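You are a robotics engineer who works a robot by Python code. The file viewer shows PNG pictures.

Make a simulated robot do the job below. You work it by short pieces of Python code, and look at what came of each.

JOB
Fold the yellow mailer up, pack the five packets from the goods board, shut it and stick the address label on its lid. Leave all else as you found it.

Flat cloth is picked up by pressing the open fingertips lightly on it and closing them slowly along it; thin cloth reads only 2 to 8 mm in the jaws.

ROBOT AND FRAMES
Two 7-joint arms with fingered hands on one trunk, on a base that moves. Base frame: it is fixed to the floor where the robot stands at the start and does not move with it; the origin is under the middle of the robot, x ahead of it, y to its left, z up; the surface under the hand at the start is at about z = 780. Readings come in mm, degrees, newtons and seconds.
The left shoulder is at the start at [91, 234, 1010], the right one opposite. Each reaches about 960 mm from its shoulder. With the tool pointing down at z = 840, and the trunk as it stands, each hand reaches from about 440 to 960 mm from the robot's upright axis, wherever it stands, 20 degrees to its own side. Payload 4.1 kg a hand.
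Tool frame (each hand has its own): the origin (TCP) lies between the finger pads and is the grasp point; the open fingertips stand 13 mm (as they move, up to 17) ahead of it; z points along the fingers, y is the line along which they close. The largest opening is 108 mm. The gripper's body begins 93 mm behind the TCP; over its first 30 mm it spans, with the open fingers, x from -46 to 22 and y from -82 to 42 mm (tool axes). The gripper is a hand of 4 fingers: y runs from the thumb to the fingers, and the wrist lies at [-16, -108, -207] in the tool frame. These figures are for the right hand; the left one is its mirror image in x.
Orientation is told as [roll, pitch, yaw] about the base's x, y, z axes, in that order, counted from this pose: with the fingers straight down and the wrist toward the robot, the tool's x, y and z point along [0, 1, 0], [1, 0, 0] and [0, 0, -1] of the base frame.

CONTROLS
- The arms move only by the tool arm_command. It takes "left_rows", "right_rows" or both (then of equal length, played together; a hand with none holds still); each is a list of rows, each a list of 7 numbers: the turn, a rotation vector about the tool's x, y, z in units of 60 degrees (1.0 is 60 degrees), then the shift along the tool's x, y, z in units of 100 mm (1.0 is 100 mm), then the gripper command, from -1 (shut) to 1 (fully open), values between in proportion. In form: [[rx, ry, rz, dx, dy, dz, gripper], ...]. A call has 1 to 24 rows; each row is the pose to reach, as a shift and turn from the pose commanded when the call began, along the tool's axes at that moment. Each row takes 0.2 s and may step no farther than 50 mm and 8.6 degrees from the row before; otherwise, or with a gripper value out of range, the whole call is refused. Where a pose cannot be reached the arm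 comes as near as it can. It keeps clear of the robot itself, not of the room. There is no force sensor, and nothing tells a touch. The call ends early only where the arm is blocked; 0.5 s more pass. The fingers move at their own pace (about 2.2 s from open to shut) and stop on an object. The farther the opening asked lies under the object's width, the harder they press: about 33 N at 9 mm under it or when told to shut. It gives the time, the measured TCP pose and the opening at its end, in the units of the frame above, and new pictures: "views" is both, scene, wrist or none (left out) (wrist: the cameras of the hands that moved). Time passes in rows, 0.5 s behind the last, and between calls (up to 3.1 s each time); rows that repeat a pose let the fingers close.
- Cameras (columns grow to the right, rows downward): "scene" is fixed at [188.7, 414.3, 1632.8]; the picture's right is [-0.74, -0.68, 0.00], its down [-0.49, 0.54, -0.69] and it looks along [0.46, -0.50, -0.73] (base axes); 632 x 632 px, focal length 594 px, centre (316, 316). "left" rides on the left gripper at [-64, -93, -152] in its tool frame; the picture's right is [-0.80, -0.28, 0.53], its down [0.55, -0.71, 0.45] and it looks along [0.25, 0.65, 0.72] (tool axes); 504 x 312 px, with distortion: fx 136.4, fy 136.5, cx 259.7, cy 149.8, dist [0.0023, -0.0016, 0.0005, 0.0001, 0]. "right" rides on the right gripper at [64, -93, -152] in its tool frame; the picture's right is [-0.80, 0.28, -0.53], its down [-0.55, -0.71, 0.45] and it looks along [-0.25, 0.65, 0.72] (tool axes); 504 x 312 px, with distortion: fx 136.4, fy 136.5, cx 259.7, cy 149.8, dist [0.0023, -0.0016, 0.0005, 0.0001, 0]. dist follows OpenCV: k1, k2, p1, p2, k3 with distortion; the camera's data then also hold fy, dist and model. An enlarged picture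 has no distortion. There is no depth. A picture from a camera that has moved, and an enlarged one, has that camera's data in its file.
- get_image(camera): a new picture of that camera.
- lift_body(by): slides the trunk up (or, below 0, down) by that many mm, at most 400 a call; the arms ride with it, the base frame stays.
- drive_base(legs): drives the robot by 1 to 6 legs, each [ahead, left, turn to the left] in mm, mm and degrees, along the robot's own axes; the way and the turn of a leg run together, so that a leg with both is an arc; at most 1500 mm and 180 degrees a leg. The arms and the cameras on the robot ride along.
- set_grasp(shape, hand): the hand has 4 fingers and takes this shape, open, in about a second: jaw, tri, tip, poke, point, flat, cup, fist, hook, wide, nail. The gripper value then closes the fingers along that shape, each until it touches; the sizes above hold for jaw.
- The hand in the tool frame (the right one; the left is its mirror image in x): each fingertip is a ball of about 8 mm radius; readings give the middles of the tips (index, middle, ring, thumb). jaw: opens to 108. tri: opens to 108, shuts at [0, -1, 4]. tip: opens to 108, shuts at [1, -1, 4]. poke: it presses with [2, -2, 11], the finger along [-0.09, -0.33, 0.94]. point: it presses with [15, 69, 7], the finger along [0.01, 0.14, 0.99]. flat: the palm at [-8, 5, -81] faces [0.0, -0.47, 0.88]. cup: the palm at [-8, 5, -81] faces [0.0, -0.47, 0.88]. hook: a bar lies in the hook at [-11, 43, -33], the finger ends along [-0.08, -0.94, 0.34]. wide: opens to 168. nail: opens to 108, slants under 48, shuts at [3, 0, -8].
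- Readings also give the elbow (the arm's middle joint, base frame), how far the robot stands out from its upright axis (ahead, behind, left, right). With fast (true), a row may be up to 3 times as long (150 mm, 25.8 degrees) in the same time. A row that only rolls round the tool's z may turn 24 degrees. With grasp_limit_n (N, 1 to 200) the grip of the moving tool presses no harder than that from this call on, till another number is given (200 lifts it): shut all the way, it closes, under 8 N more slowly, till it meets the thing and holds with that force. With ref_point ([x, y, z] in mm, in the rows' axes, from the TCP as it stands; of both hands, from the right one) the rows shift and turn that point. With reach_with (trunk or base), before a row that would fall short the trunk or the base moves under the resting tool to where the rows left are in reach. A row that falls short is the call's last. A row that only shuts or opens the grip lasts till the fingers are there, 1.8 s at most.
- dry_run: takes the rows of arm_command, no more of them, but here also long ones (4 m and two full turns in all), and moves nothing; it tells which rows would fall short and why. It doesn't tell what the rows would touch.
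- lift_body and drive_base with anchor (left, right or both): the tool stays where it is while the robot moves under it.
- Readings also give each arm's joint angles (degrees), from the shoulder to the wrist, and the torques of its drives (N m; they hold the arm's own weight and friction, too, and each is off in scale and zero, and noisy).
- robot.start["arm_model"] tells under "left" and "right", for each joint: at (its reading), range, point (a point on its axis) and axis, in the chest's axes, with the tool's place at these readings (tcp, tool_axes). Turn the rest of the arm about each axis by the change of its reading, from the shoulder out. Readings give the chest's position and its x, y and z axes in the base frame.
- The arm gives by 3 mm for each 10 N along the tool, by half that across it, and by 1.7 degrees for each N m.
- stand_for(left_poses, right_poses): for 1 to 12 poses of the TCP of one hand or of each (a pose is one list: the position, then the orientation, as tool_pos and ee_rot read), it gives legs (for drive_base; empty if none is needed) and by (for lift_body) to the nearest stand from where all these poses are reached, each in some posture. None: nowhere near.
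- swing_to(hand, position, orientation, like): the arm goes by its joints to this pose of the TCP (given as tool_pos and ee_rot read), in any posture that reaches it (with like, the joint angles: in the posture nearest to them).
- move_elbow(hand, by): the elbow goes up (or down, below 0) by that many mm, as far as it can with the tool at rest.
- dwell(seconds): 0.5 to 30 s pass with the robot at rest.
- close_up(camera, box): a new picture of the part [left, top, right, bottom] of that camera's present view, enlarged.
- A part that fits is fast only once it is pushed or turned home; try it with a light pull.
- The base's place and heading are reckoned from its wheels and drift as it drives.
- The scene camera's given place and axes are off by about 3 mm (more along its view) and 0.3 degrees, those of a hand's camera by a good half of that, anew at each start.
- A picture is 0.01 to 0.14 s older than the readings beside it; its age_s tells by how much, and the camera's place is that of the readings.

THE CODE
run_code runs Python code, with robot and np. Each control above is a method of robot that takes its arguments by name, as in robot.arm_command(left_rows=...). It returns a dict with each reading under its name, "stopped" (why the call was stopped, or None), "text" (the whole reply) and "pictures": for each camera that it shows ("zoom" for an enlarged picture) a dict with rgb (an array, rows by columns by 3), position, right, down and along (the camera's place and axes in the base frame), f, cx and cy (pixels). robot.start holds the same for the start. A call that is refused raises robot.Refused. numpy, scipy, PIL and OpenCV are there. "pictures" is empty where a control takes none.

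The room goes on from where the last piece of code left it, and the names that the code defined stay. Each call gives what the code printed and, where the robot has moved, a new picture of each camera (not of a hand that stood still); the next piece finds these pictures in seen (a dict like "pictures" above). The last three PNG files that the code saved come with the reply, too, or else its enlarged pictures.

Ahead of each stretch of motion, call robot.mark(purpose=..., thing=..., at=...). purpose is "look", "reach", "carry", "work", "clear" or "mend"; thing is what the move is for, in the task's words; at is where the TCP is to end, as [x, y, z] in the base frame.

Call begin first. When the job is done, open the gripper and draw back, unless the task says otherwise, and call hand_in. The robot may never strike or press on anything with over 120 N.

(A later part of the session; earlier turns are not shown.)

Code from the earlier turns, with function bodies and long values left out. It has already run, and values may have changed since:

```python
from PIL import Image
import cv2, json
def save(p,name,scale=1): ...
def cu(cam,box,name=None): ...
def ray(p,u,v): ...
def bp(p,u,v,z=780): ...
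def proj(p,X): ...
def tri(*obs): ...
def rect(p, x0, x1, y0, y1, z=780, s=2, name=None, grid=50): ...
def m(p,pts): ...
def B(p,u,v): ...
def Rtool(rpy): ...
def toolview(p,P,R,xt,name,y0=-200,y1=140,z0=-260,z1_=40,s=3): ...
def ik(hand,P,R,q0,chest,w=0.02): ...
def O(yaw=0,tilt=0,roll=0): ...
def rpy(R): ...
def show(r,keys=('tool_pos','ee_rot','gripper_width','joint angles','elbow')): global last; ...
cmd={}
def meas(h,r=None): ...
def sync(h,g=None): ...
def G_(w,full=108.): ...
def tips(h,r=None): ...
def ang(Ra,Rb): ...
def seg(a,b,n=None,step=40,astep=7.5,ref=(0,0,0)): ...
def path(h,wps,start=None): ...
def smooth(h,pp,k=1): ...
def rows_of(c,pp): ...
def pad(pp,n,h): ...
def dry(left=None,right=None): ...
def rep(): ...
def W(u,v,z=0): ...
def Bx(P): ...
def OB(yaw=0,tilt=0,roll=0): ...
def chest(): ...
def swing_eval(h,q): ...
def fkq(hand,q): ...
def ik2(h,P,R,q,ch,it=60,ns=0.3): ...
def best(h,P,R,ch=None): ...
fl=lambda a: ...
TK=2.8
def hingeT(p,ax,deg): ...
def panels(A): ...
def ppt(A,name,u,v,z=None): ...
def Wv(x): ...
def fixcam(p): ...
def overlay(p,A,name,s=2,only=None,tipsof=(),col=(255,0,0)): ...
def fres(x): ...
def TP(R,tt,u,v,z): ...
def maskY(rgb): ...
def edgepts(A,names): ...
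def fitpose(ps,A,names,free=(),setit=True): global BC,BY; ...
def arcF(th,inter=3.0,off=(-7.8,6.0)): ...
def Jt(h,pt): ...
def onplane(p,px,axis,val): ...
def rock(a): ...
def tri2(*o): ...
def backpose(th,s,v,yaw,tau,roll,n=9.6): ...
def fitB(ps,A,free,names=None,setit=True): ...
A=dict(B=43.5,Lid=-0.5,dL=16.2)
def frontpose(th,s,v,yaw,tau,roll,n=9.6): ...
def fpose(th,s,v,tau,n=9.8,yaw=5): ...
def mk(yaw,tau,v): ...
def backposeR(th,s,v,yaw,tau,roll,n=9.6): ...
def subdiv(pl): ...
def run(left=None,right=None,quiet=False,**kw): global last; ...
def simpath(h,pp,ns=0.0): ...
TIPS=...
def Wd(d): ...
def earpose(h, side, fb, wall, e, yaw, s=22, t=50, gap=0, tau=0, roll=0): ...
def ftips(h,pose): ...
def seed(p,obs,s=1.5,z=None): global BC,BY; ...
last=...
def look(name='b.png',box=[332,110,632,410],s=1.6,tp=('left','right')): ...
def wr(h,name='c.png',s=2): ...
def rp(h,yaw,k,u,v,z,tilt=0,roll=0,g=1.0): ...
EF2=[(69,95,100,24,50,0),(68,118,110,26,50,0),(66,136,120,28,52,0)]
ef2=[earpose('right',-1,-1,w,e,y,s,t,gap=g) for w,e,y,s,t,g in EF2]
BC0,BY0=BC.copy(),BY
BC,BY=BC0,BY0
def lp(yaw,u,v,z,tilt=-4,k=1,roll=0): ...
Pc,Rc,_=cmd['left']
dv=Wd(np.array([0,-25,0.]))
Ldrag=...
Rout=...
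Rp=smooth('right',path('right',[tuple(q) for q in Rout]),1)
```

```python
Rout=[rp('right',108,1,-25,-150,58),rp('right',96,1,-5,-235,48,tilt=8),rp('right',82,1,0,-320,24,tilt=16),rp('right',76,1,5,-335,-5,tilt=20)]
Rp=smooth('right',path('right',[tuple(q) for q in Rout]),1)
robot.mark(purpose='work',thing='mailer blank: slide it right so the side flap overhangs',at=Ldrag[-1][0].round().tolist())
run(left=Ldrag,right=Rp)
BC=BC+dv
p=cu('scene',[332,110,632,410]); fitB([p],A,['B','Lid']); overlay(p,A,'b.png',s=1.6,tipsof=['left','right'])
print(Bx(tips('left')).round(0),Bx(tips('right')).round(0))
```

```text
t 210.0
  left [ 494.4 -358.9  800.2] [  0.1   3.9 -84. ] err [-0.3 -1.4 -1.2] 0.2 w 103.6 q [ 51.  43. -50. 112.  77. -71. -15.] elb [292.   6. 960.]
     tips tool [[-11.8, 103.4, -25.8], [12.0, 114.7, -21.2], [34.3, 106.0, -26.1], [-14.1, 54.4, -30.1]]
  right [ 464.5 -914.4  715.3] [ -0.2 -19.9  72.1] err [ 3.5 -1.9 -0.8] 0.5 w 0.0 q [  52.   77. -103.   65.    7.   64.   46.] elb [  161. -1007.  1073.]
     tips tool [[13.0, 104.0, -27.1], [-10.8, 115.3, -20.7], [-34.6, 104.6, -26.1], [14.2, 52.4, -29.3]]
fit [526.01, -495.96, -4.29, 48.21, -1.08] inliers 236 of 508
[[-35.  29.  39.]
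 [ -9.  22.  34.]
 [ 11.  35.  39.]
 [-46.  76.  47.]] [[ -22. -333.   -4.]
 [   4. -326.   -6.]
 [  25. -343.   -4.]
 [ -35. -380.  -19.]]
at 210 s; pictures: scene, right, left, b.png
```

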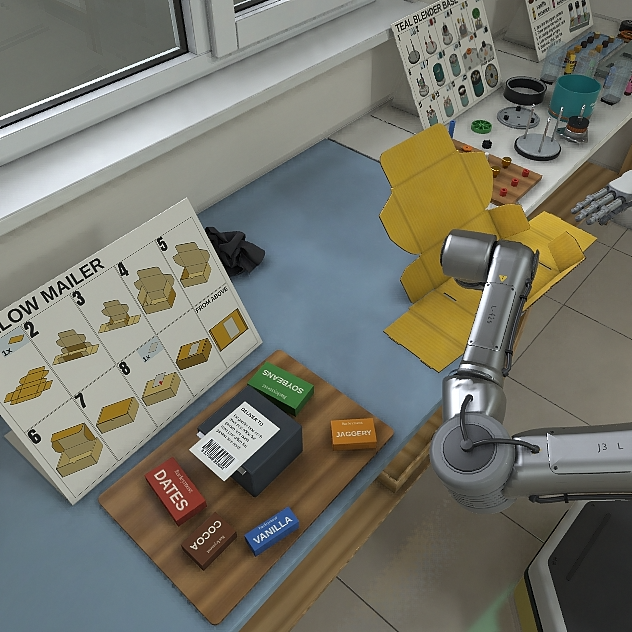

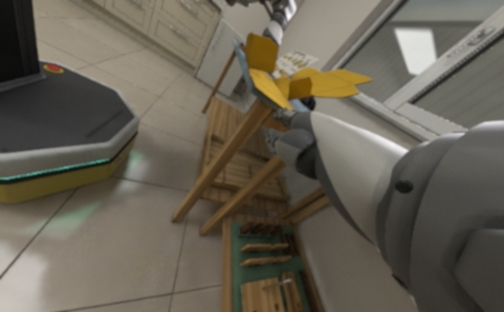

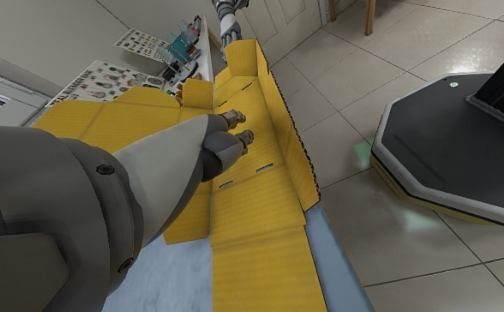

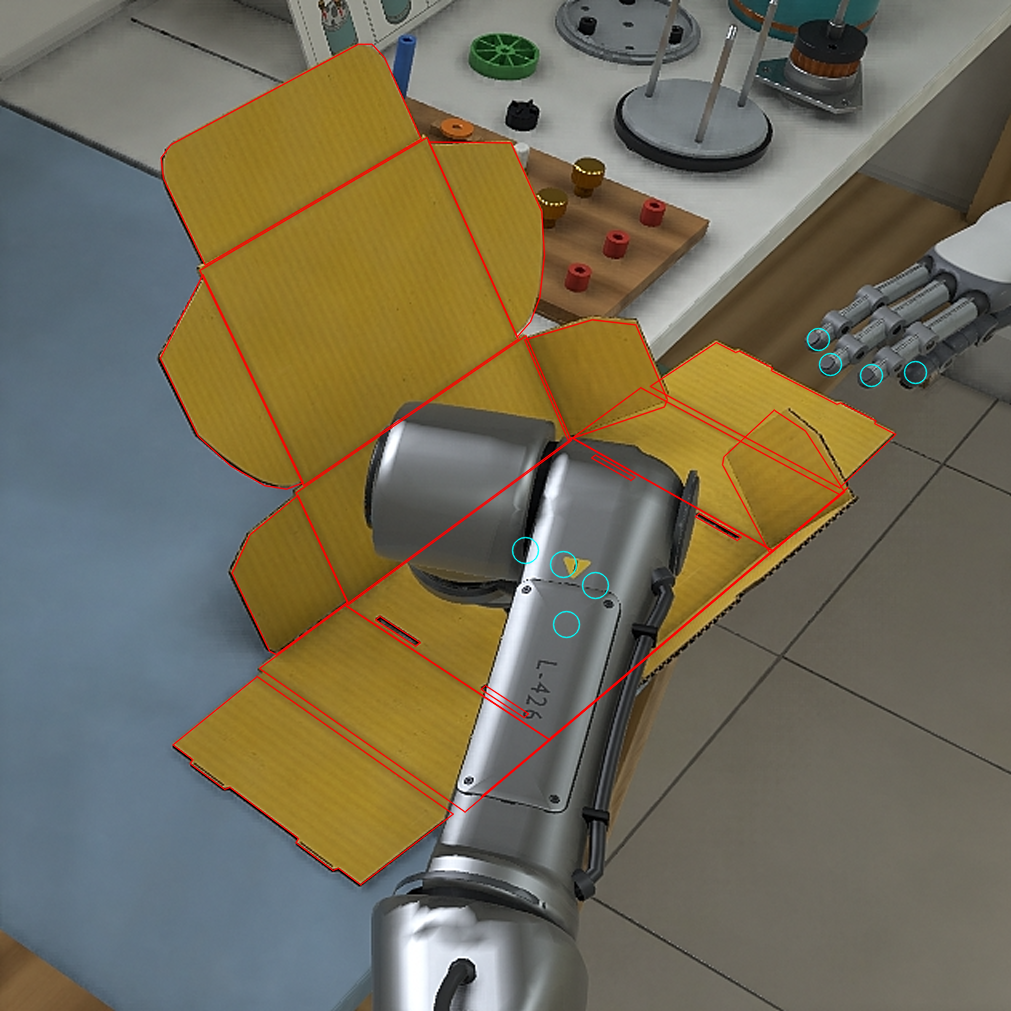

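```python
A['F']=62
Lp=path('left',[tuple(lp(-90,7,-100,30)),tuple(lp(-90,8,-138,21)),(*lp(-90,8,-151,13),dict(n=1)),(*lp(-90,8,-152,-8),dict(n=2))])
def flap(h,side,Hv,phi,r,yaw,tilt,u=5,gap=0,Hz=1.4):
    a=np.radians(phi); d=np.array([side*np.cos(a),np.sin(a)]); n=np.array([side*np.sin(a),-np.cos(a)])
    R=OB(yaw,tilt); T=TIPS[h]@R.T; nw=Wd(np.array([0,n[0],n[1]]))
    c=np.array([side*Hv,Hz])+r*d; X=W(u,c[0],c[1]); P=X-T[1]
    P=P+nw*(9.6+gap-((P+T[:3]-X)@nw).min()); return [P,R,1.0]
Rp=path('right',[tuple(rp('right',76,1,5,-305,-24,tilt=20)),tuple(rp('right',76,1,5,-256,-22,tilt=20))])
dry(left=Lp,right=Rp); print(simpath('left',Lp)[-1])
robot.mark(purpose='reach',thing='right side wall of the mailer',at=Lp[-1][0].round().tolist())
run(left=Lp,right=Rp)
p=cu('scene',[332,110,632,410]); fitB([p],A,['B']); overlay(p,A,'b.png',s=1.6,tipsof=['left','right'])
print(Bx(tips('left')).round(0),Bx(tips('right')).round(0))
```

```text
every row is in reach
left fingertips at the last pose, as now bent (base frame): [[500.0, -636.0, 778.0], [524.0, -649.0, 772.0], [547.0, -642.0, 777.0], [502.0, -587.0, 785.0]]
right fingertips at the last pose, as now bent (base frame): [[487.0, -757.0, 760.0], [514.0, -752.0, 758.0], [533.0, -770.0, 760.0], [471.0, -803.0, 746.0]]
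[  61.   19.  -58.   87.   76.  -69.  -24.    0.  351. -156.  951.]
t 212.1
  left [ 519.7 -534.   764.5] [  0.4   1.9 -94.1] err [-0.2 -2.1  5.3] 2.1 w 103.6 q [ 60.  20. -57.  88.  75. -68. -25.] elb [ 345. -149.  950.]
     tips tool [[-12.4, 104.7, -27.8], [11.6, 118.7, -26.3], [35.5, 107.1, -28.2], [-14.1, 54.4, -30.1]]
  right [ 472.7 -845.4  699.7] [ -0.2 -19.9  72.1] err [ 3.2 -2.5  0.6] 0.4 w 0.0 q [  52.   76. -101.   75.    6.   52.   48.] elb [  164. -1003.  1068.]
     tips tool [[13.0, 104.0, -27.1], [-10.8, 115.3, -20.7], [-34.6, 104.6, -26.1], [14.2, 52.4, -29.3]]
fit [525.63, -499.67, -4.3, 48.3] inliers 253 of 508
[[ -16. -140.    9.]
 [   8. -154.    7.]
 [  32. -143.   10.]
 [ -17.  -90.   13.]] [[ -19. -260.  -19.]
 [   7. -253.  -21.]
 [  28. -270.  -20.]
 [ -32. -307.  -35.]]
at 212 s; pictures: scene, right, left, b.png
```

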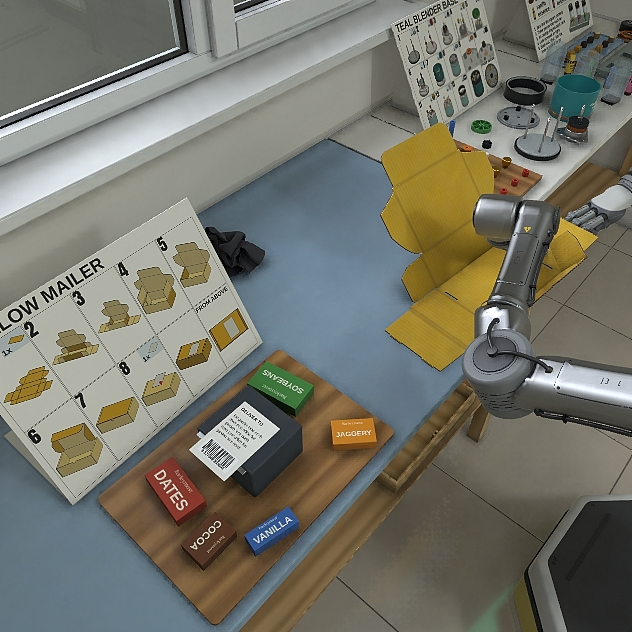

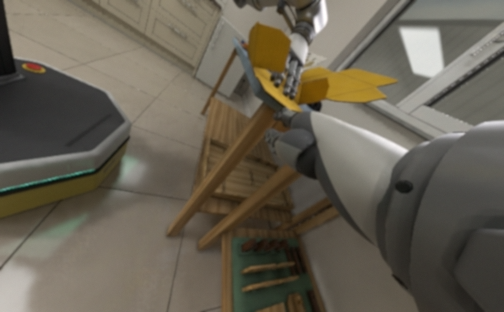

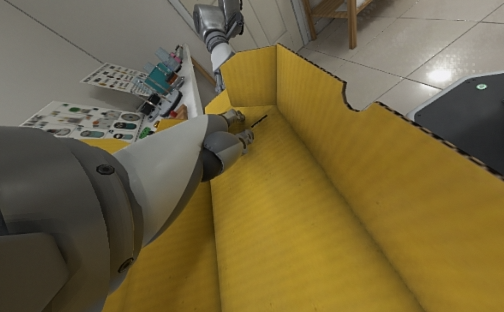

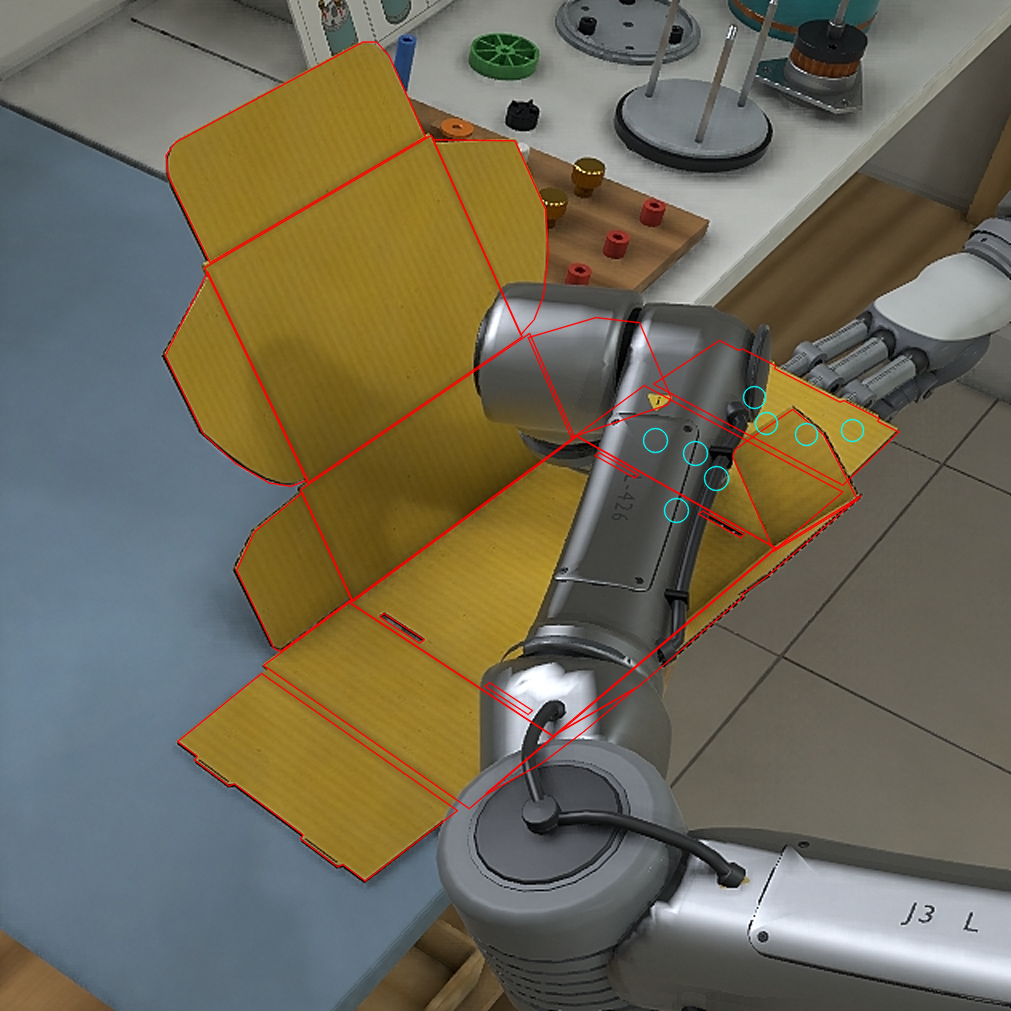

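```python
sw=[flap('right',-1,199,ph,r,76,ti) for ph,r,ti in ((0,56,20),(20,56,20),(42,55,18),(65,54,15))]
for q in sw: print(ftips('right',q).round(0).tolist())
robot.mark(purpose='work',thing='right inner side wall: crease it',at=flap('right',-1,199,140,52,78,2)[0].round().tolist())
run(right=path('right',[tuple(q) for q in sw]))
A['iR']=65
p=look(box=[452,170,632,350]); wr('right')
print(Bx(tips('left')).round(0),Bx(tips('right')).round(0))
```

```text
[[-21.0, -260.0, -9.0], [5.0, -255.0, -10.0], [25.0, -271.0, -8.0], [-34.0, -308.0, -23.0]]
[[-21.0, -260.0, 13.0], [5.0, -255.0, 12.0], [25.0, -271.0, 13.0], [-34.0, -308.0, -1.0]]
[[-21.0, -251.0, 33.0], [5.0, -246.0, 31.0], [25.0, -262.0, 33.0], [-34.0, -299.0, 21.0]]
[[-21.0, -235.0, 49.0], [5.0, -231.0, 46.0], [25.0, -246.0, 49.0], [-35.0, -284.0, 39.0]]
t 213.4
  left [ 520.2 -536.4  765.7] [  0.5   1.5 -94.3] err [ 0.3 -4.5  6.5] 2.5 w 0.2 q [ 60.  20. -57.  88.  75. -67. -25.] elb [ 344. -148.  952.]
     tips tool [[-13.1, 103.8, -27.2], [11.5, 118.4, -25.3], [35.3, 104.1, -25.9], [-14.5, 52.7, -29.0]]
  right [ 470.8 -827.6  776.4] [ -0.1 -14.7  72.1] err [ 1.3 -1.9  0.1] 0.5 w 103.8 q [  63.   84. -105.   86.   -2.   46.   60.] elb [  154. -1013.  1141.]
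     tips tool [[13.4, 104.1, -26.1], [-12.4, 111.5, -18.5], [-34.6, 104.6, -26.1], [14.2, 52.4, -29.3]]
[[ -16. -142.   10.]
 [   9. -156.    8.]
 [  32. -142.    9.]
 [ -17.  -90.   13.]] [[ -21. -237.   48.]
 [   6. -234.   43.]
 [  26. -247.   48.]
 [ -34. -286.   38.]]
at 213 s; pictures: scene, right, b.png, c.png
```

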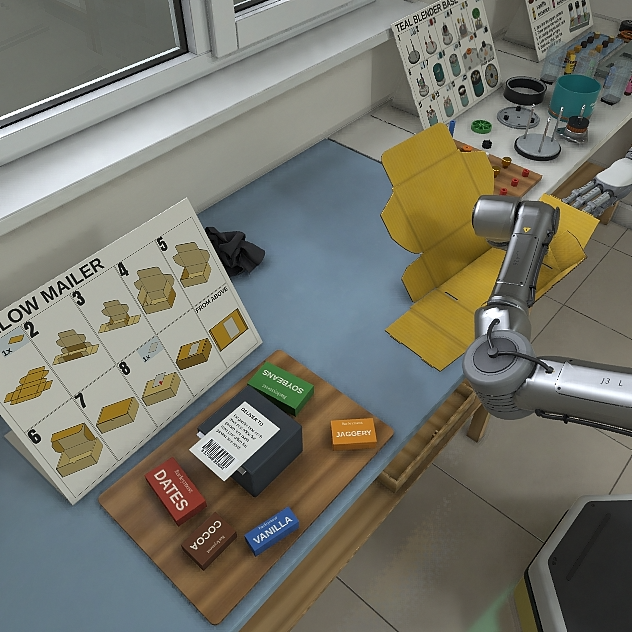

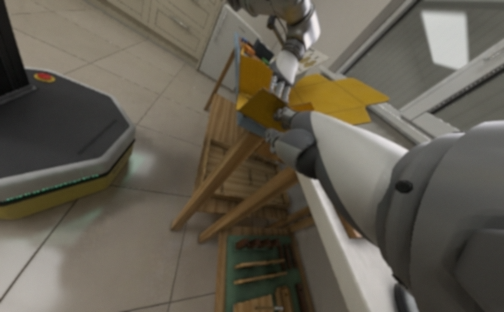

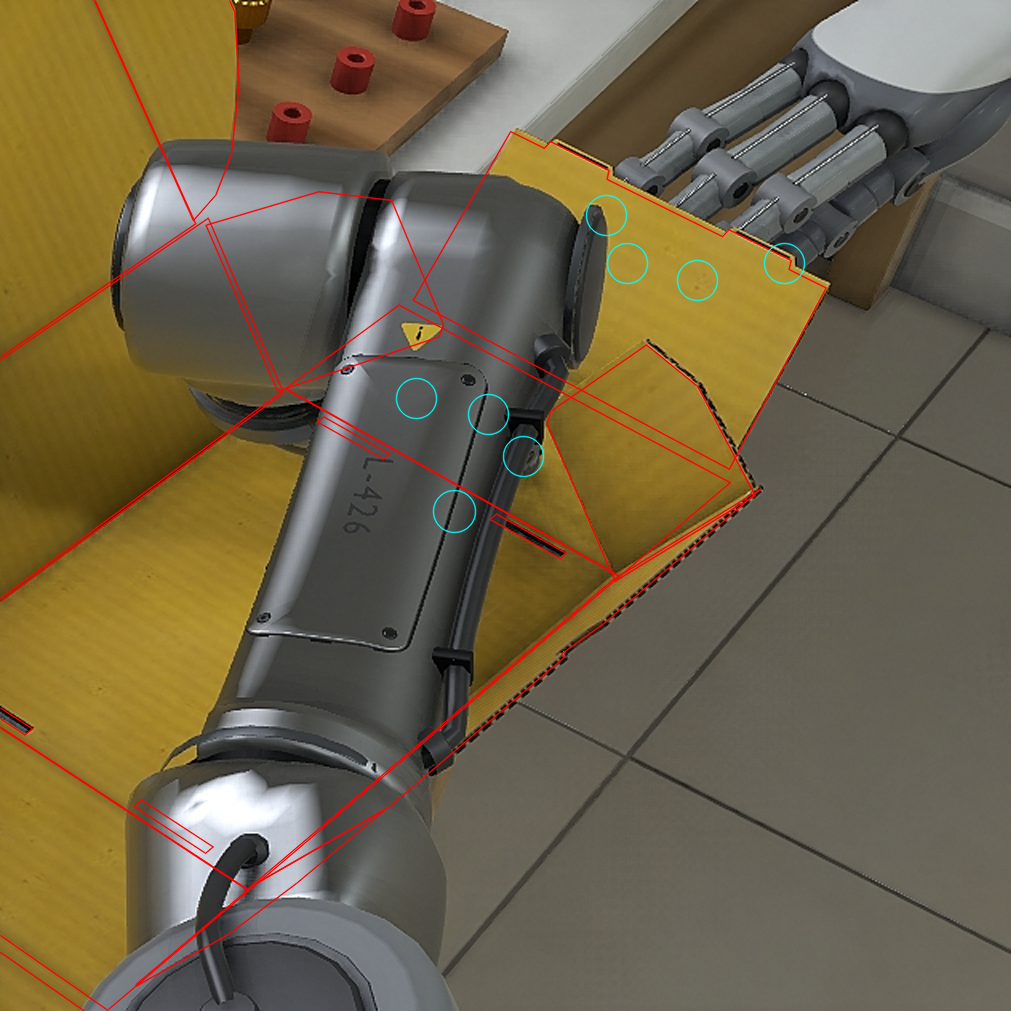

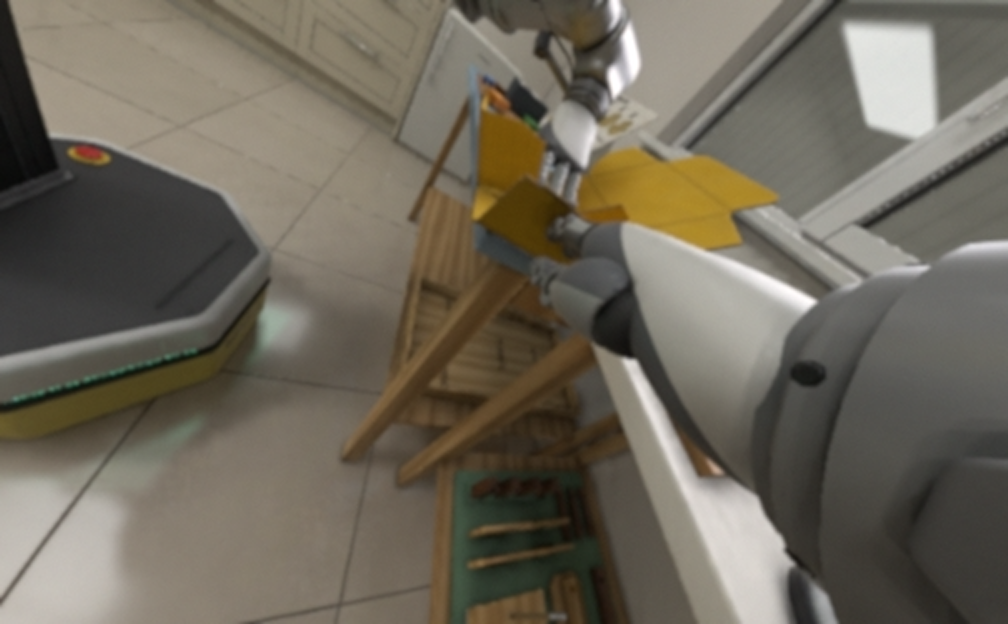

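```python
sw=[flap('right',-1,199,ph,r,yw,ti,Hz=hz) for ph,r,yw,ti,hz in ((90,54,77,12,3),(115,53,78,7,4),(130,52,79,4,4),(142,52,80,2,4))]
for q in sw: print(ftips('right',q).round(0).tolist())
run(right=path('right',[tuple(q) for q in sw]))
A['iR']=142
p=look(box=[452,170,632,350]); pr=cu('right',[200,50,350,170]); overlay(pr,A,'c.png',s=1.5,only=['iR','oR','eFR','eBR'])
print(Bx(tips('left')).round(0),Bx(tips('right')).round(0))
```

```text
[[-21.0, -214.0, 60.0], [5.0, -209.0, 57.0], [26.0, -224.0, 60.0], [-34.0, -263.0, 53.0]]
[[-21.0, -191.0, 60.0], [5.0, -185.0, 56.0], [26.0, -200.0, 60.0], [-33.0, -241.0, 58.0]]
[[-21.0, -178.0, 54.0], [5.0, -173.0, 50.0], [26.0, -187.0, 55.0], [-32.0, -229.0, 55.0]]
[[-21.0, -170.0, 48.0], [5.0, -164.0, 44.0], [26.0, -177.0, 49.0], [-31.0, -220.0, 50.0]]
t 214.8
  left [ 519.5 -536.4  766.9] [  0.7   1.  -94.2] err [-0.4 -4.5  7.7] 3.1 w 0.2 q [ 60.  20. -57.  88.  75. -67. -25.] elb [ 347. -148.  951.]
     tips tool [[-13.1, 103.8, -27.2], [12.1, 115.9, -23.3], [34.8, 103.4, -23.9], [-14.5, 52.7, -29.0]]
  right [ 480.9 -771.6  800.1] [-0.4 -2.4 76.2] err [ 1.8 -1.3  1.7] 0.7 w 103.8 q [  79.   80. -114.   91.  -21.   39.   81.] elb [ 192. -988. 1176.]
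     tips tool [[12.4, 104.0, -26.5], [-11.6, 119.6, -26.3], [-34.6, 104.6, -26.1], [14.2, 52.4, -29.3]]
[[ -17. -141.   12.]
 [   9. -153.    9.]
 [  31. -141.   10.]
 [ -18.  -90.   15.]] [[ -20. -171.   51.]
 [   7. -160.   52.]
 [  27. -178.   51.]
 [ -30. -222.   52.]]
at 215 s; pictures: scene, right, left, b.png, c.png
```

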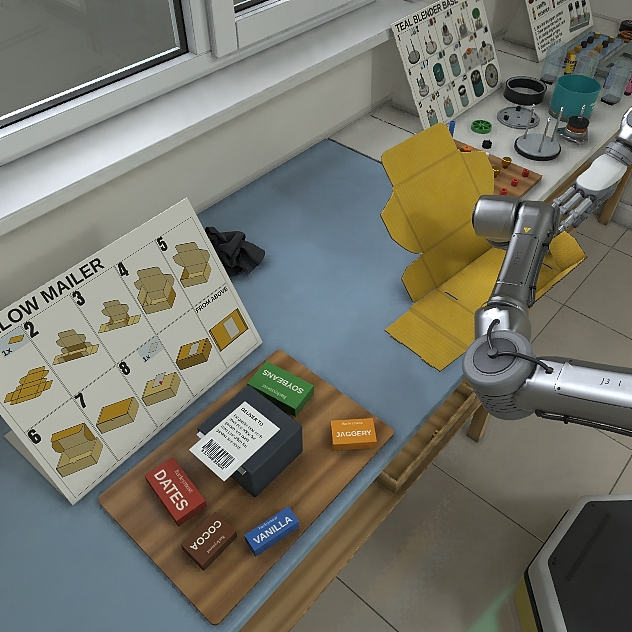

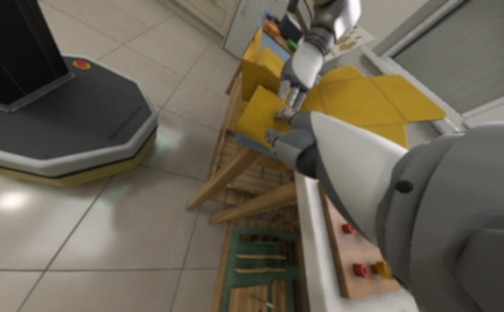

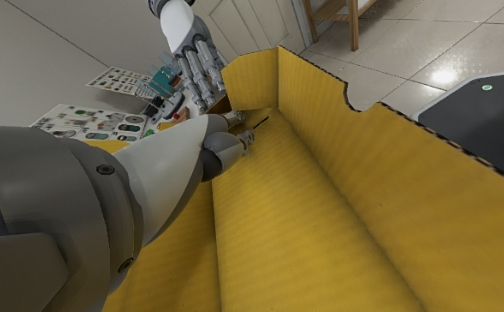

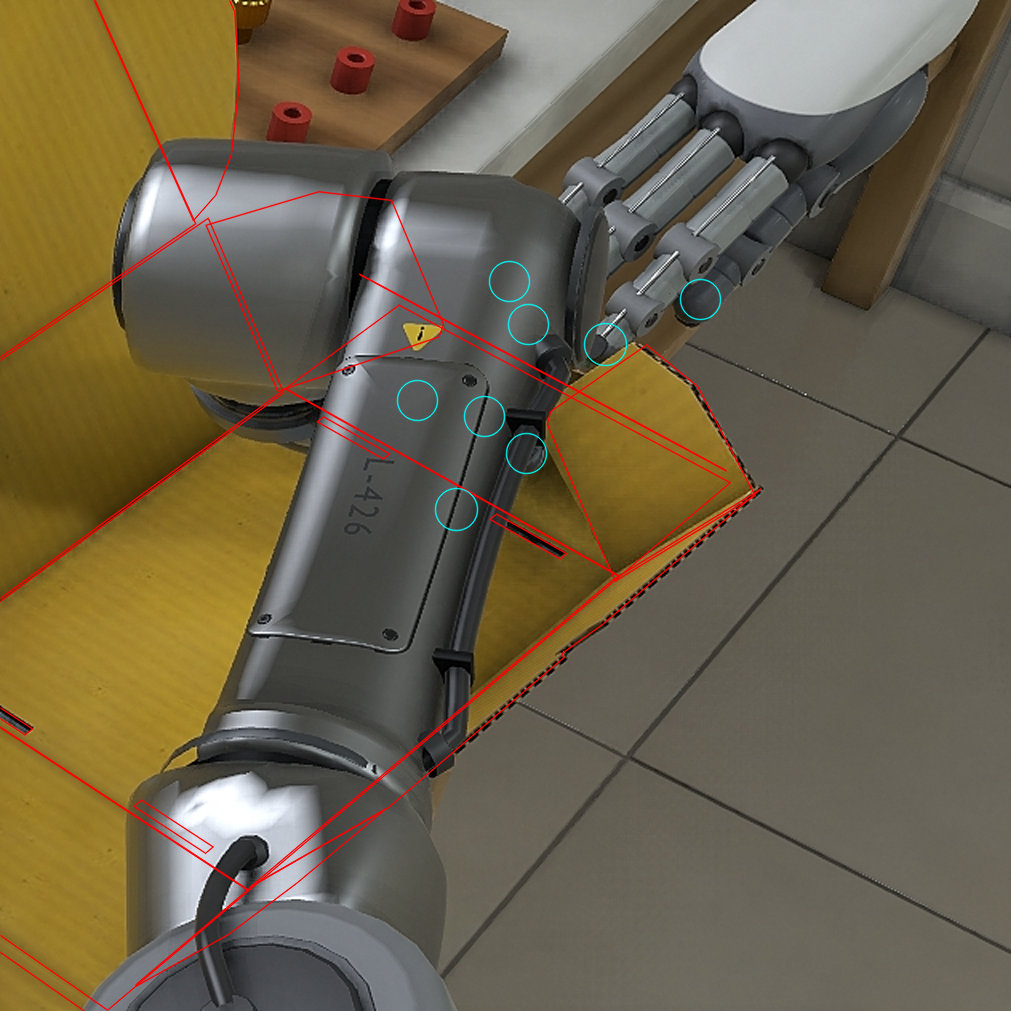

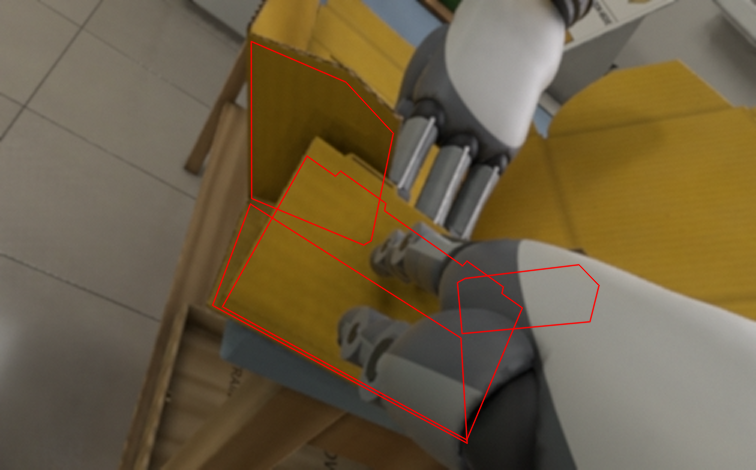

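```python
pr=cu('right',[222,95,282,150],'a.png')
print(pr['rgb'].shape)
pl=cu('left',[190,50,280,140],'b.png')
```

```text
(313, 504, 3)
at 215 s; pictures: a.png, b.png
```

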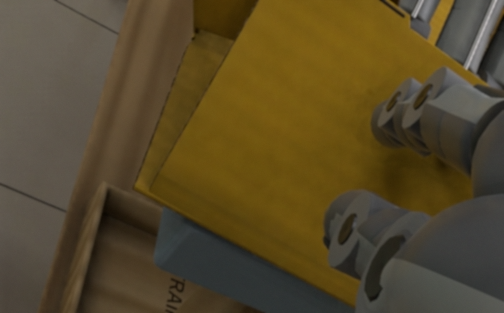

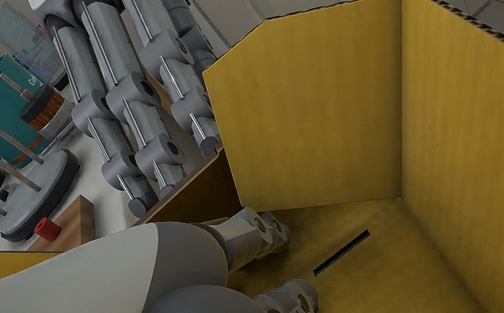

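```python
pr=cu('right',[212,100,296,152])
im=cv2.resize(pr['rgb'],None,fx=2,fy=2,interpolation=cv2.INTER_CUBIC).astype(float)
im=np.clip((im-20)*1.9,0,255).astype(np.uint8); Image.fromarray(im).save('a.png')
print(Bx(pr['position']).round(0),pr['f'])
im2=np.ascontiguousarray(im.copy())
for (a1,a2),col in (((133,0),(255,0,0)),((66,67),(0,255,0))):
    T1=hingeT((0,-196,TK/2),(-1,0,0),a1); T2=T1@hingeT((0,-202,TK/2),(-1,0,0),a2)
    for T,poly in ((T1,[(-75,-196),(-71.5,-202),(71.5,-202),(75,-196)]),(T2,[(-71.5,-202),(-68.3,-278),(-53,-278),(-52,-281.3),(-26,-281.3),(-25,-278),(68,-278),(71.5,-202)])):
        X=np.array([Wv((T@np.array([a,b,0,1]))[:3]) for a,b in poly]); cv2.polylines(im2,[(proj(pr,X)*2*16).round().astype(np.int32)],True,col,1,cv2.LINE_AA,4)
Image.fromarray(im2).save('b.png')
```

```text
[-105. -361.  168.] 818.6
at 215 s; pictures: a.png, b.png
```

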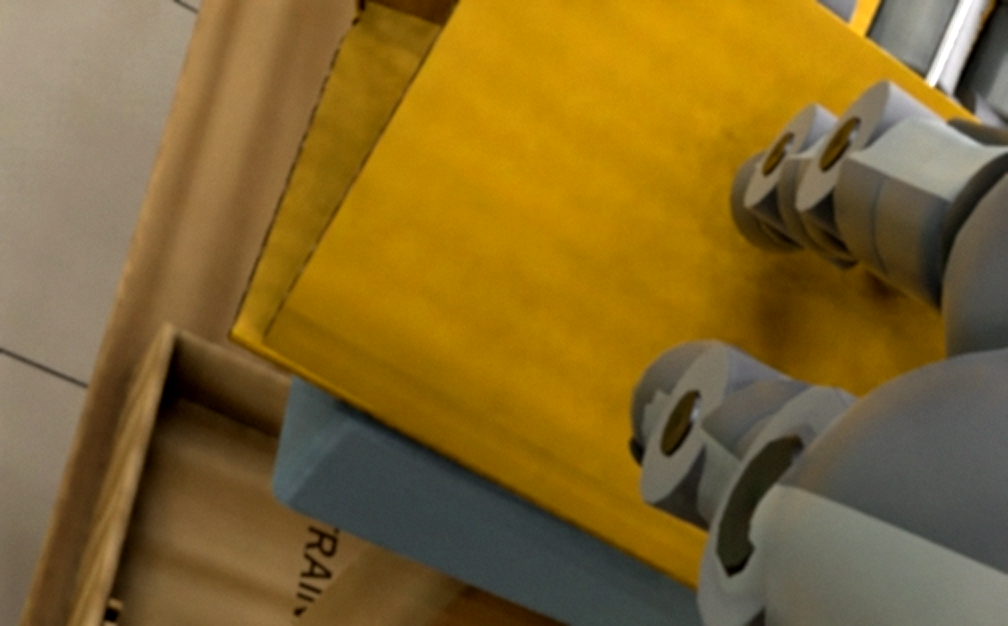

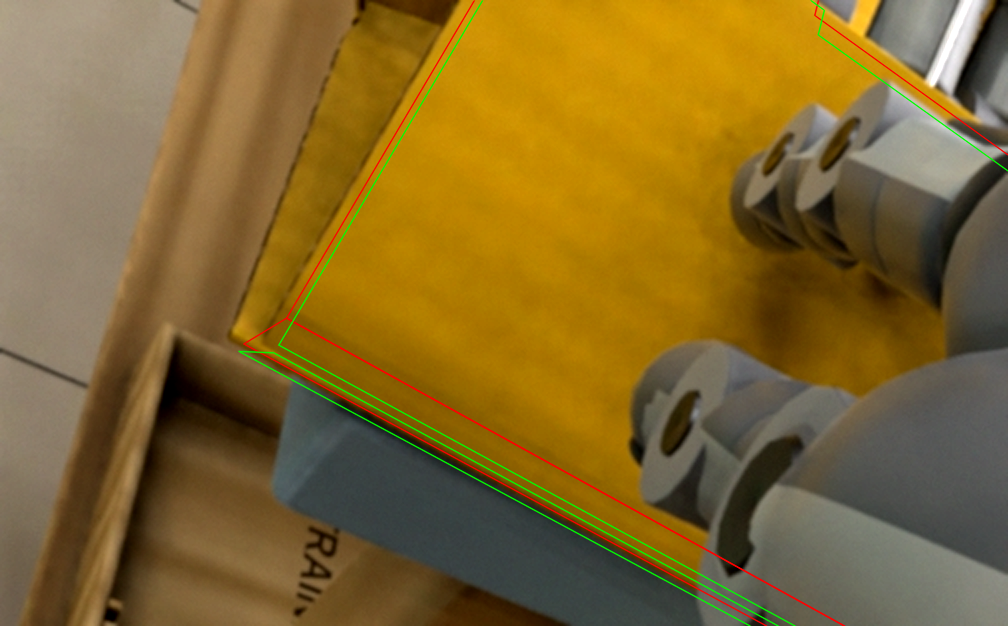

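```python
q=flap('right',-1,199,157,50,80,0,Hz=4); print(ftips('right',q).round(0).tolist())
run(right=path('right',[(*q,dict(n=2))]))
print(Bx(tips('left')).round(0),Bx(tips('right')).round(0))
pr=cu('right',[212,80,316,152]); im=cv2.resize(pr['rgb'],None,fx=2,fy=2,interpolation=cv2.INTER_CUBIC).astype(float)
im2=np.ascontiguousarray(np.clip((im-20)*1.7,0,255).astype(np.uint8))
for (a1,a2),col in (((146,0),(255,0,0)),((73,73),(0,255,0))):
    T1=hingeT((0,-196,TK/2),(-1,0,0),a1); T2=T1@hingeT((0,-202,TK/2),(-1,0,0),a2)
    for T,poly in ((T2,[(-71.5,-202),(-68.3,-278),(-53,-278),(-52,-281.3),(-26,-281.3),(-25,-278),(68,-278),(71.5,-202)]),):
        X=np.array([Wv((T@np.array([a,b,0,1]))[:3]) for a,b in poly]); cv2.polylines(im2,[(proj(pr,X)*2*16).round().astype(np.int32)],True,col,1,cv2.LINE_AA,4)
Image.fromarray(im2).save('b.png')
pl=cu('left',[190,60,270,130],'c.png')
```

```text
[[-20.0, -162.0, 37.0], [5.0, -157.0, 32.0], [26.0, -170.0, 38.0], [-31.0, -213.0, 41.0]]
t 215.7
  left [ 520.7 -535.8  765.8] [  0.6   1.  -94.2] err [ 0.8 -3.9  6.6] 3.1 w 103.6 q [ 60.  20. -57.  88.  75. -67. -25.] elb [ 343. -149.  952.]
     tips tool [[-11.8, 101.8, -25.6], [11.9, 117.0, -23.9], [34.8, 105.8, -26.7], [-14.5, 52.7, -29.0]]
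  right [ 480.4 -766.3  796.1] [-0.5 -1.7 75.8] err [ 0.9 -2.4  4.9] 1.8 w 103.8 q [  79.   79. -114.   92.  -22.   38.   82.] elb [ 197. -987. 1175.]
     tips tool [[12.4, 104.0, -26.5], [-11.6, 114.1, -20.6], [-34.6, 104.6, -26.1], [14.2, 52.4, -29.3]]
[[ -14. -139.   10.]
 [  10. -154.    8.]
 [  32. -143.   11.]
 [ -17.  -90.   14.]] [[ -20. -165.   46.]
 [   6. -159.   40.]
 [  27. -173.   46.]
 [ -30. -216.   47.]]
at 216 s; pictures: scene, right, left, b.png, c.png
```

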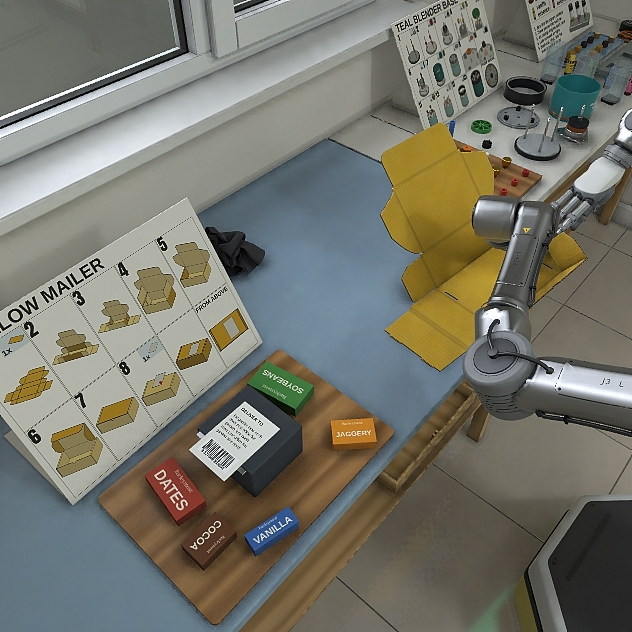

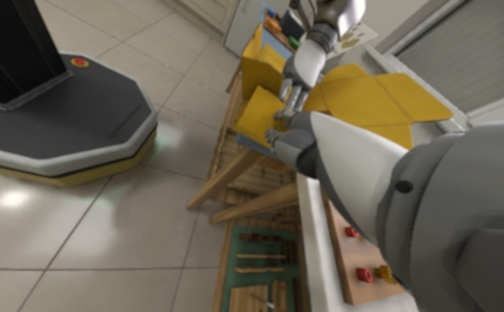

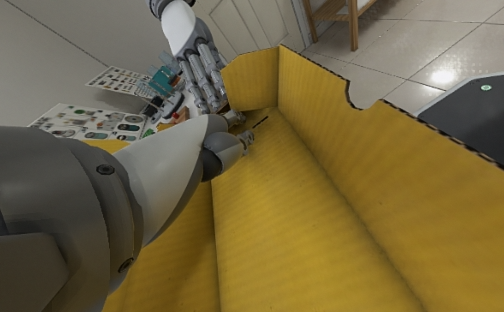

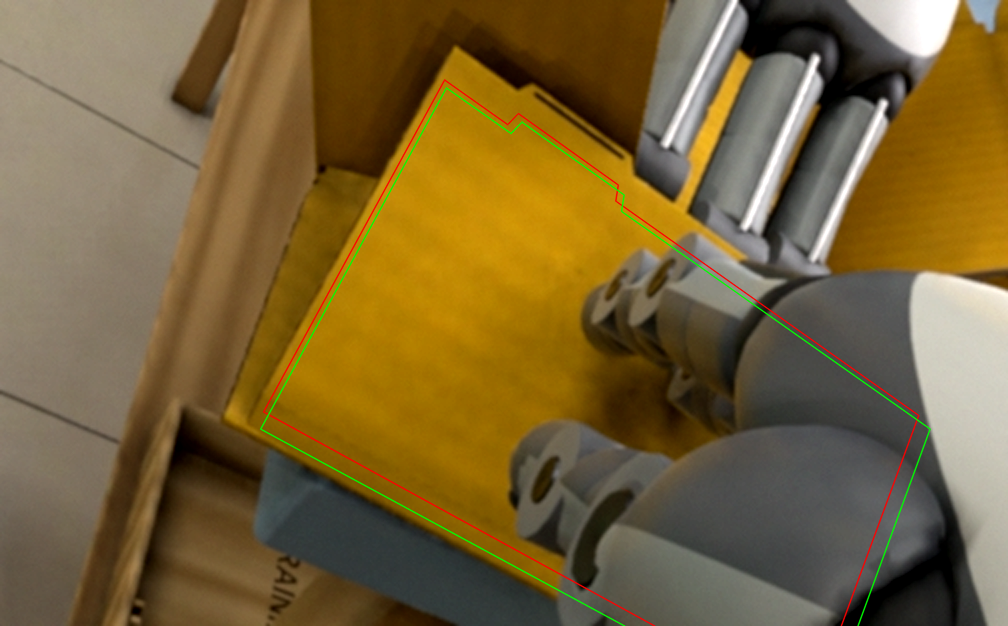

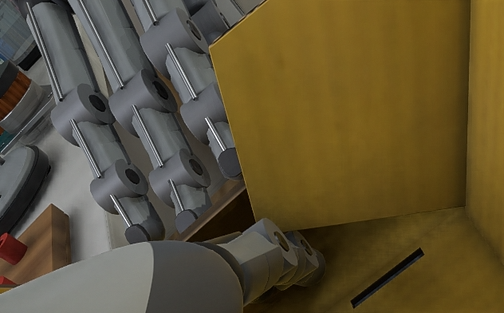

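```python
pl=cu('left',[200,75,284,127]); im=cv2.resize(pl['rgb'],None,fx=2,fy=2,interpolation=cv2.INTER_CUBIC).astype(float)
im2=np.ascontiguousarray(np.clip((im-5)*1.7,0,255).astype(np.uint8))
def inner(a1,a2):
    T1=hingeT((0,-196,TK/2),(-1,0,0),a1); T2=T1@hingeT((0,-202,TK/2),(-1,0,0),a2)
    return np.array([Wv((T2@np.array([a,b,0,1]))[:3]) for a,b in [(-71.5,-202),(-68.3,-278),(-53,-278),(-52,-281.3),(-26,-281.3),(-25,-278),(68,-278),(71.5,-202)]])
for a,col in (((135,0),(255,0,0)),((140,0),(0,255,0)),((145,0),(0,128,255))):
    cv2.polylines(im2,[(proj(pl,inner(*a))*2*16).round().astype(np.int32)],True,col,1,cv2.LINE_AA,4)
for X in list(tips('right'))+list(tips('left')):
    d=(X-pl['position'])@pl['along']; cv2.circle(im2,tuple(int(x) for x in proj(pl,X)*2),int(8*pl['f']*2/d),(0,255,255),1,cv2.LINE_AA)
for k in ('eFR','slotRn'):
    T,poly=panels(A)[k]; X=np.array([Wv((T@np.array([a,b,TK,1]))[:3]) for a,b in poly]); cv2.polylines(im2,[(proj(pl,X)*2*16).round().astype(np.int32)],True,(255,0,255),1,cv2.LINE_AA,4)
Image.fromarray(im2).save('a.png'); print(Bx(pl['position']).round(0))
print({k:v for k,v in last.items() if 'torq' in k})
```

```text
[-70.  53. 139.]
{'left_joint torques': [15.8, 4.13, 3.37, 2.73, -0.59, -2.07, -0.25], 'right_joint torques': [15.54, 5.82, 7.08, 0.53, 0.19, 0.1, 0.09]}
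at 216 s; pictures: a.png
```

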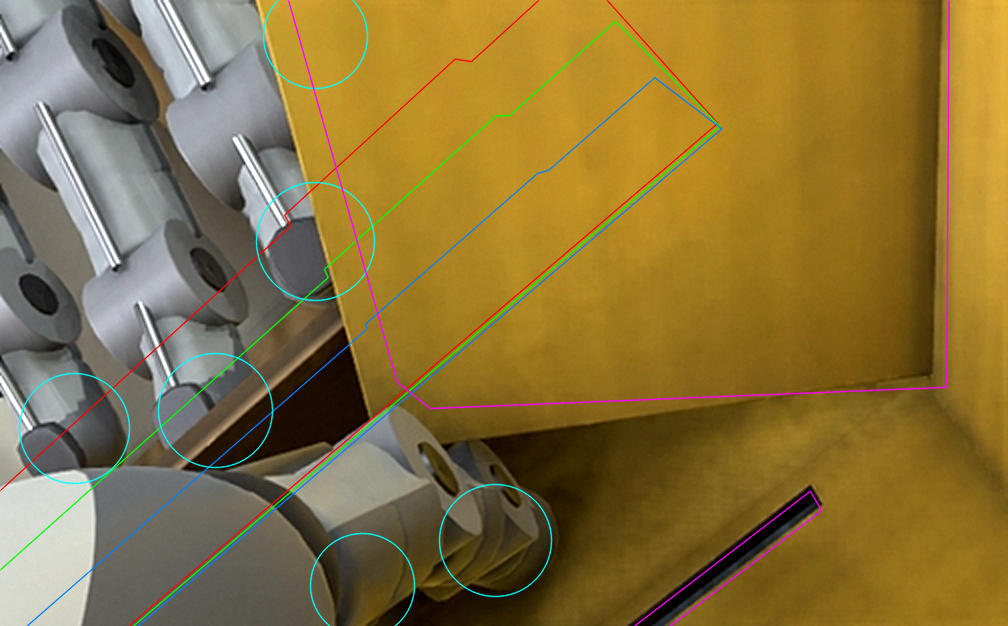

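```python
Lp=path('left',[(*lp(-90,8,-152,0),dict(n=2)),(*lp(-90,8,-152,0),dict(n=1)),(*lp(-90,8,-180,0),dict(n=3)),(*lp(-90,8,-180,21),dict(n=2)),(*lp(-90,8,-178,22),dict(n=1)),tuple(lp(-90,8,-130,34)),tuple(lp(-90,2,-70,34))])
Rp=smooth('right',path('right',[tuple(rp('right',79,1,5,-190,58,tilt=4)),tuple(rp('right',77,1,5,-245,58,tilt=12)),tuple(rp('right',76,1,5,-275,35,tilt=18)),tuple(rp('right',76,1,5,-275,0,tilt=20)),tuple(rp('right',76,1,5,-262,-18,tilt=20))]),1)
print(len(Lp),len(Rp)); dry(left=Lp,right=Rp)
robot.mark(purpose='reach',thing='right outer side wall of the mailer',at=Rp[-1][0].round().tolist())
run(left=Lp,right=Rp)
A['iR']=72; BC=BC+Wd(np.array([0,-12,0.]))
p=cu('scene',[332,110,632,410]); fitB([p],A,['B']); overlay(p,A,'b.png',s=1.6,tipsof=['left','right'])
print(Bx(tips('left')).round(0),Bx(tips('right')).round(0))
```

```text
13 7
every row is in reach
left fingertips at the last pose, as now bent (base frame): [[500.0, -557.0, 819.0], [523.0, -573.0, 817.0], [547.0, -564.0, 819.0], [502.0, -508.0, 827.0]]
right fingertips at the last pose, as now bent (base frame): [[486.0, -766.0, 764.0], [513.0, -761.0, 764.0], [532.0, -780.0, 764.0], [470.0, -813.0, 750.0]]
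t 218.8
  left [ 519.9 -454.1  800.4] [  0.2   4.1 -94.5] err [ 0.2 -0.8 -0.8] 0.3 w 0.3 q [ 59.  29. -53.  97.  80. -73. -25.] elb [341. -85. 968.]
     tips tool [[-12.5, 104.3, -26.9], [11.2, 114.9, -21.8], [34.9, 105.1, -26.5], [-14.5, 52.7, -29.0]]
  right [ 472.5 -854.5  703.6] [ -0.3 -20.1  72.5] err [ 3.9 -1.9  0.5] 0.8 w 103.8 q [  53.   76. -103.   74.    8.   54.   46.] elb [  167. -1002.  1078.]
     tips tool [[12.4, 104.0, -26.5], [-11.6, 113.7, -20.7], [-34.6, 104.6, -26.1], [14.2, 52.4, -29.3]]
fit [521.94, -515.99, -4.47, 46.06] inliers 211 of 508
[[-20. -44.  40.]
 [  4. -55.  34.]
 [ 28. -45.  40.]
 [-21.   7.  46.]] [[ -15. -252.  -16.]
 [  11. -247.  -18.]
 [  31. -262.  -16.]
 [ -28. -300.  -31.]]
at 219 s; pictures: scene, right, left, b.png
```

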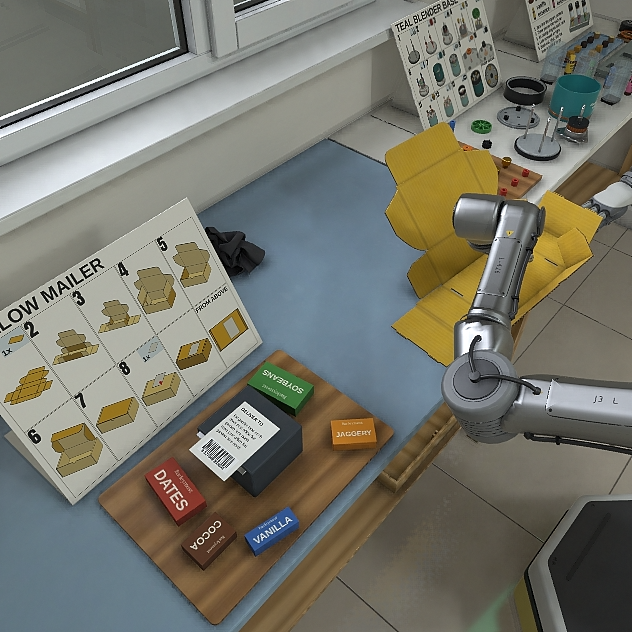

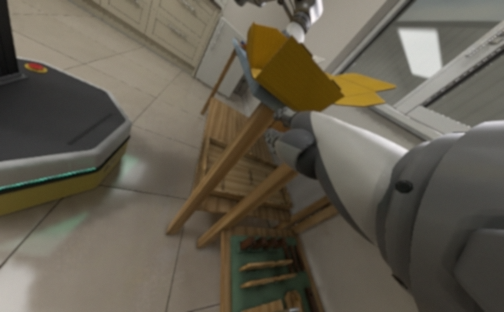

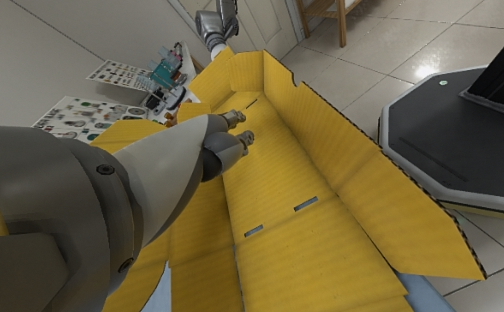

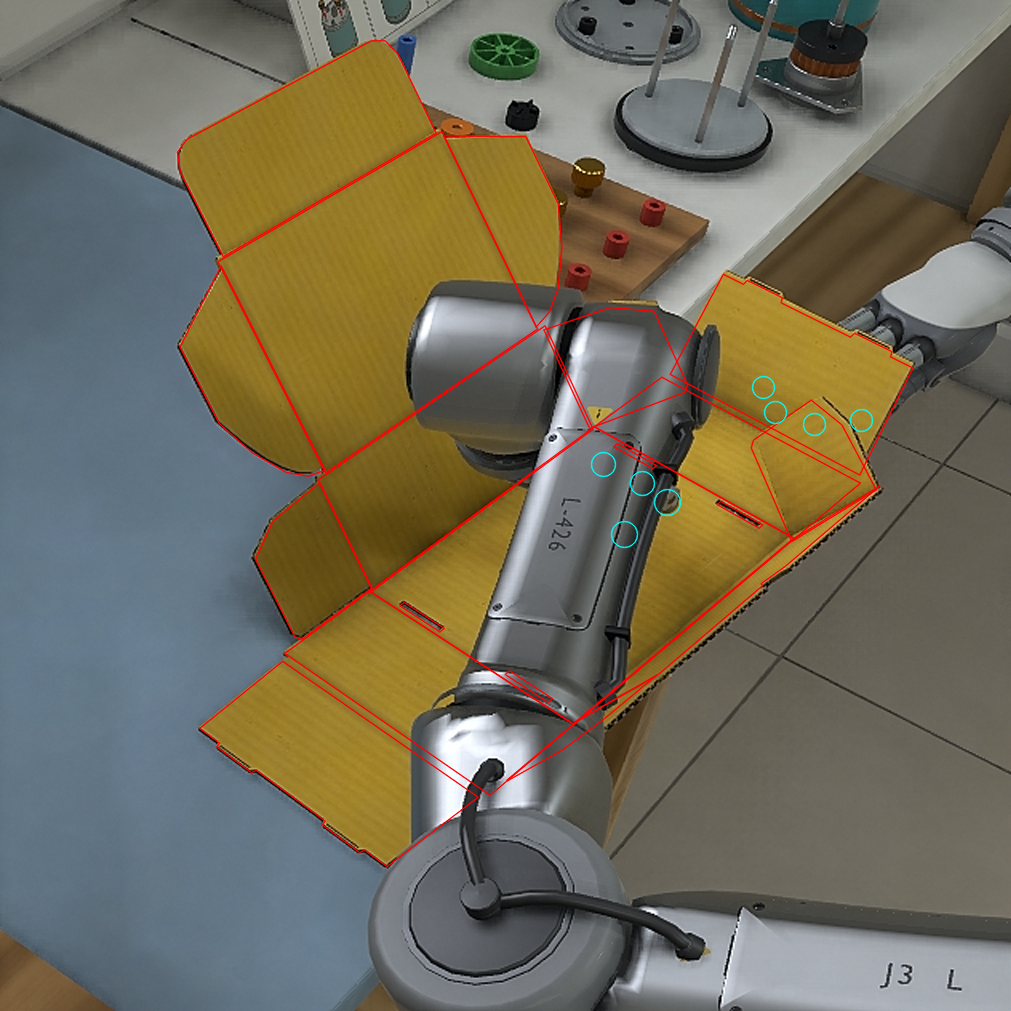

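```python
pl=cu('left',[150,30,310,130]); overlay(pl,A,'a.png',s=2,only=['eFR','eBR','iR','oR','B','F'],tipsof=['left'])
p=cu('scene',[482,160,632,310]); overlay(p,A,'b.png',s=1.6,only=['eFR','eBR','iR','oR','B','F'])
```

```text
at 219 s; pictures: a.png, b.png
```

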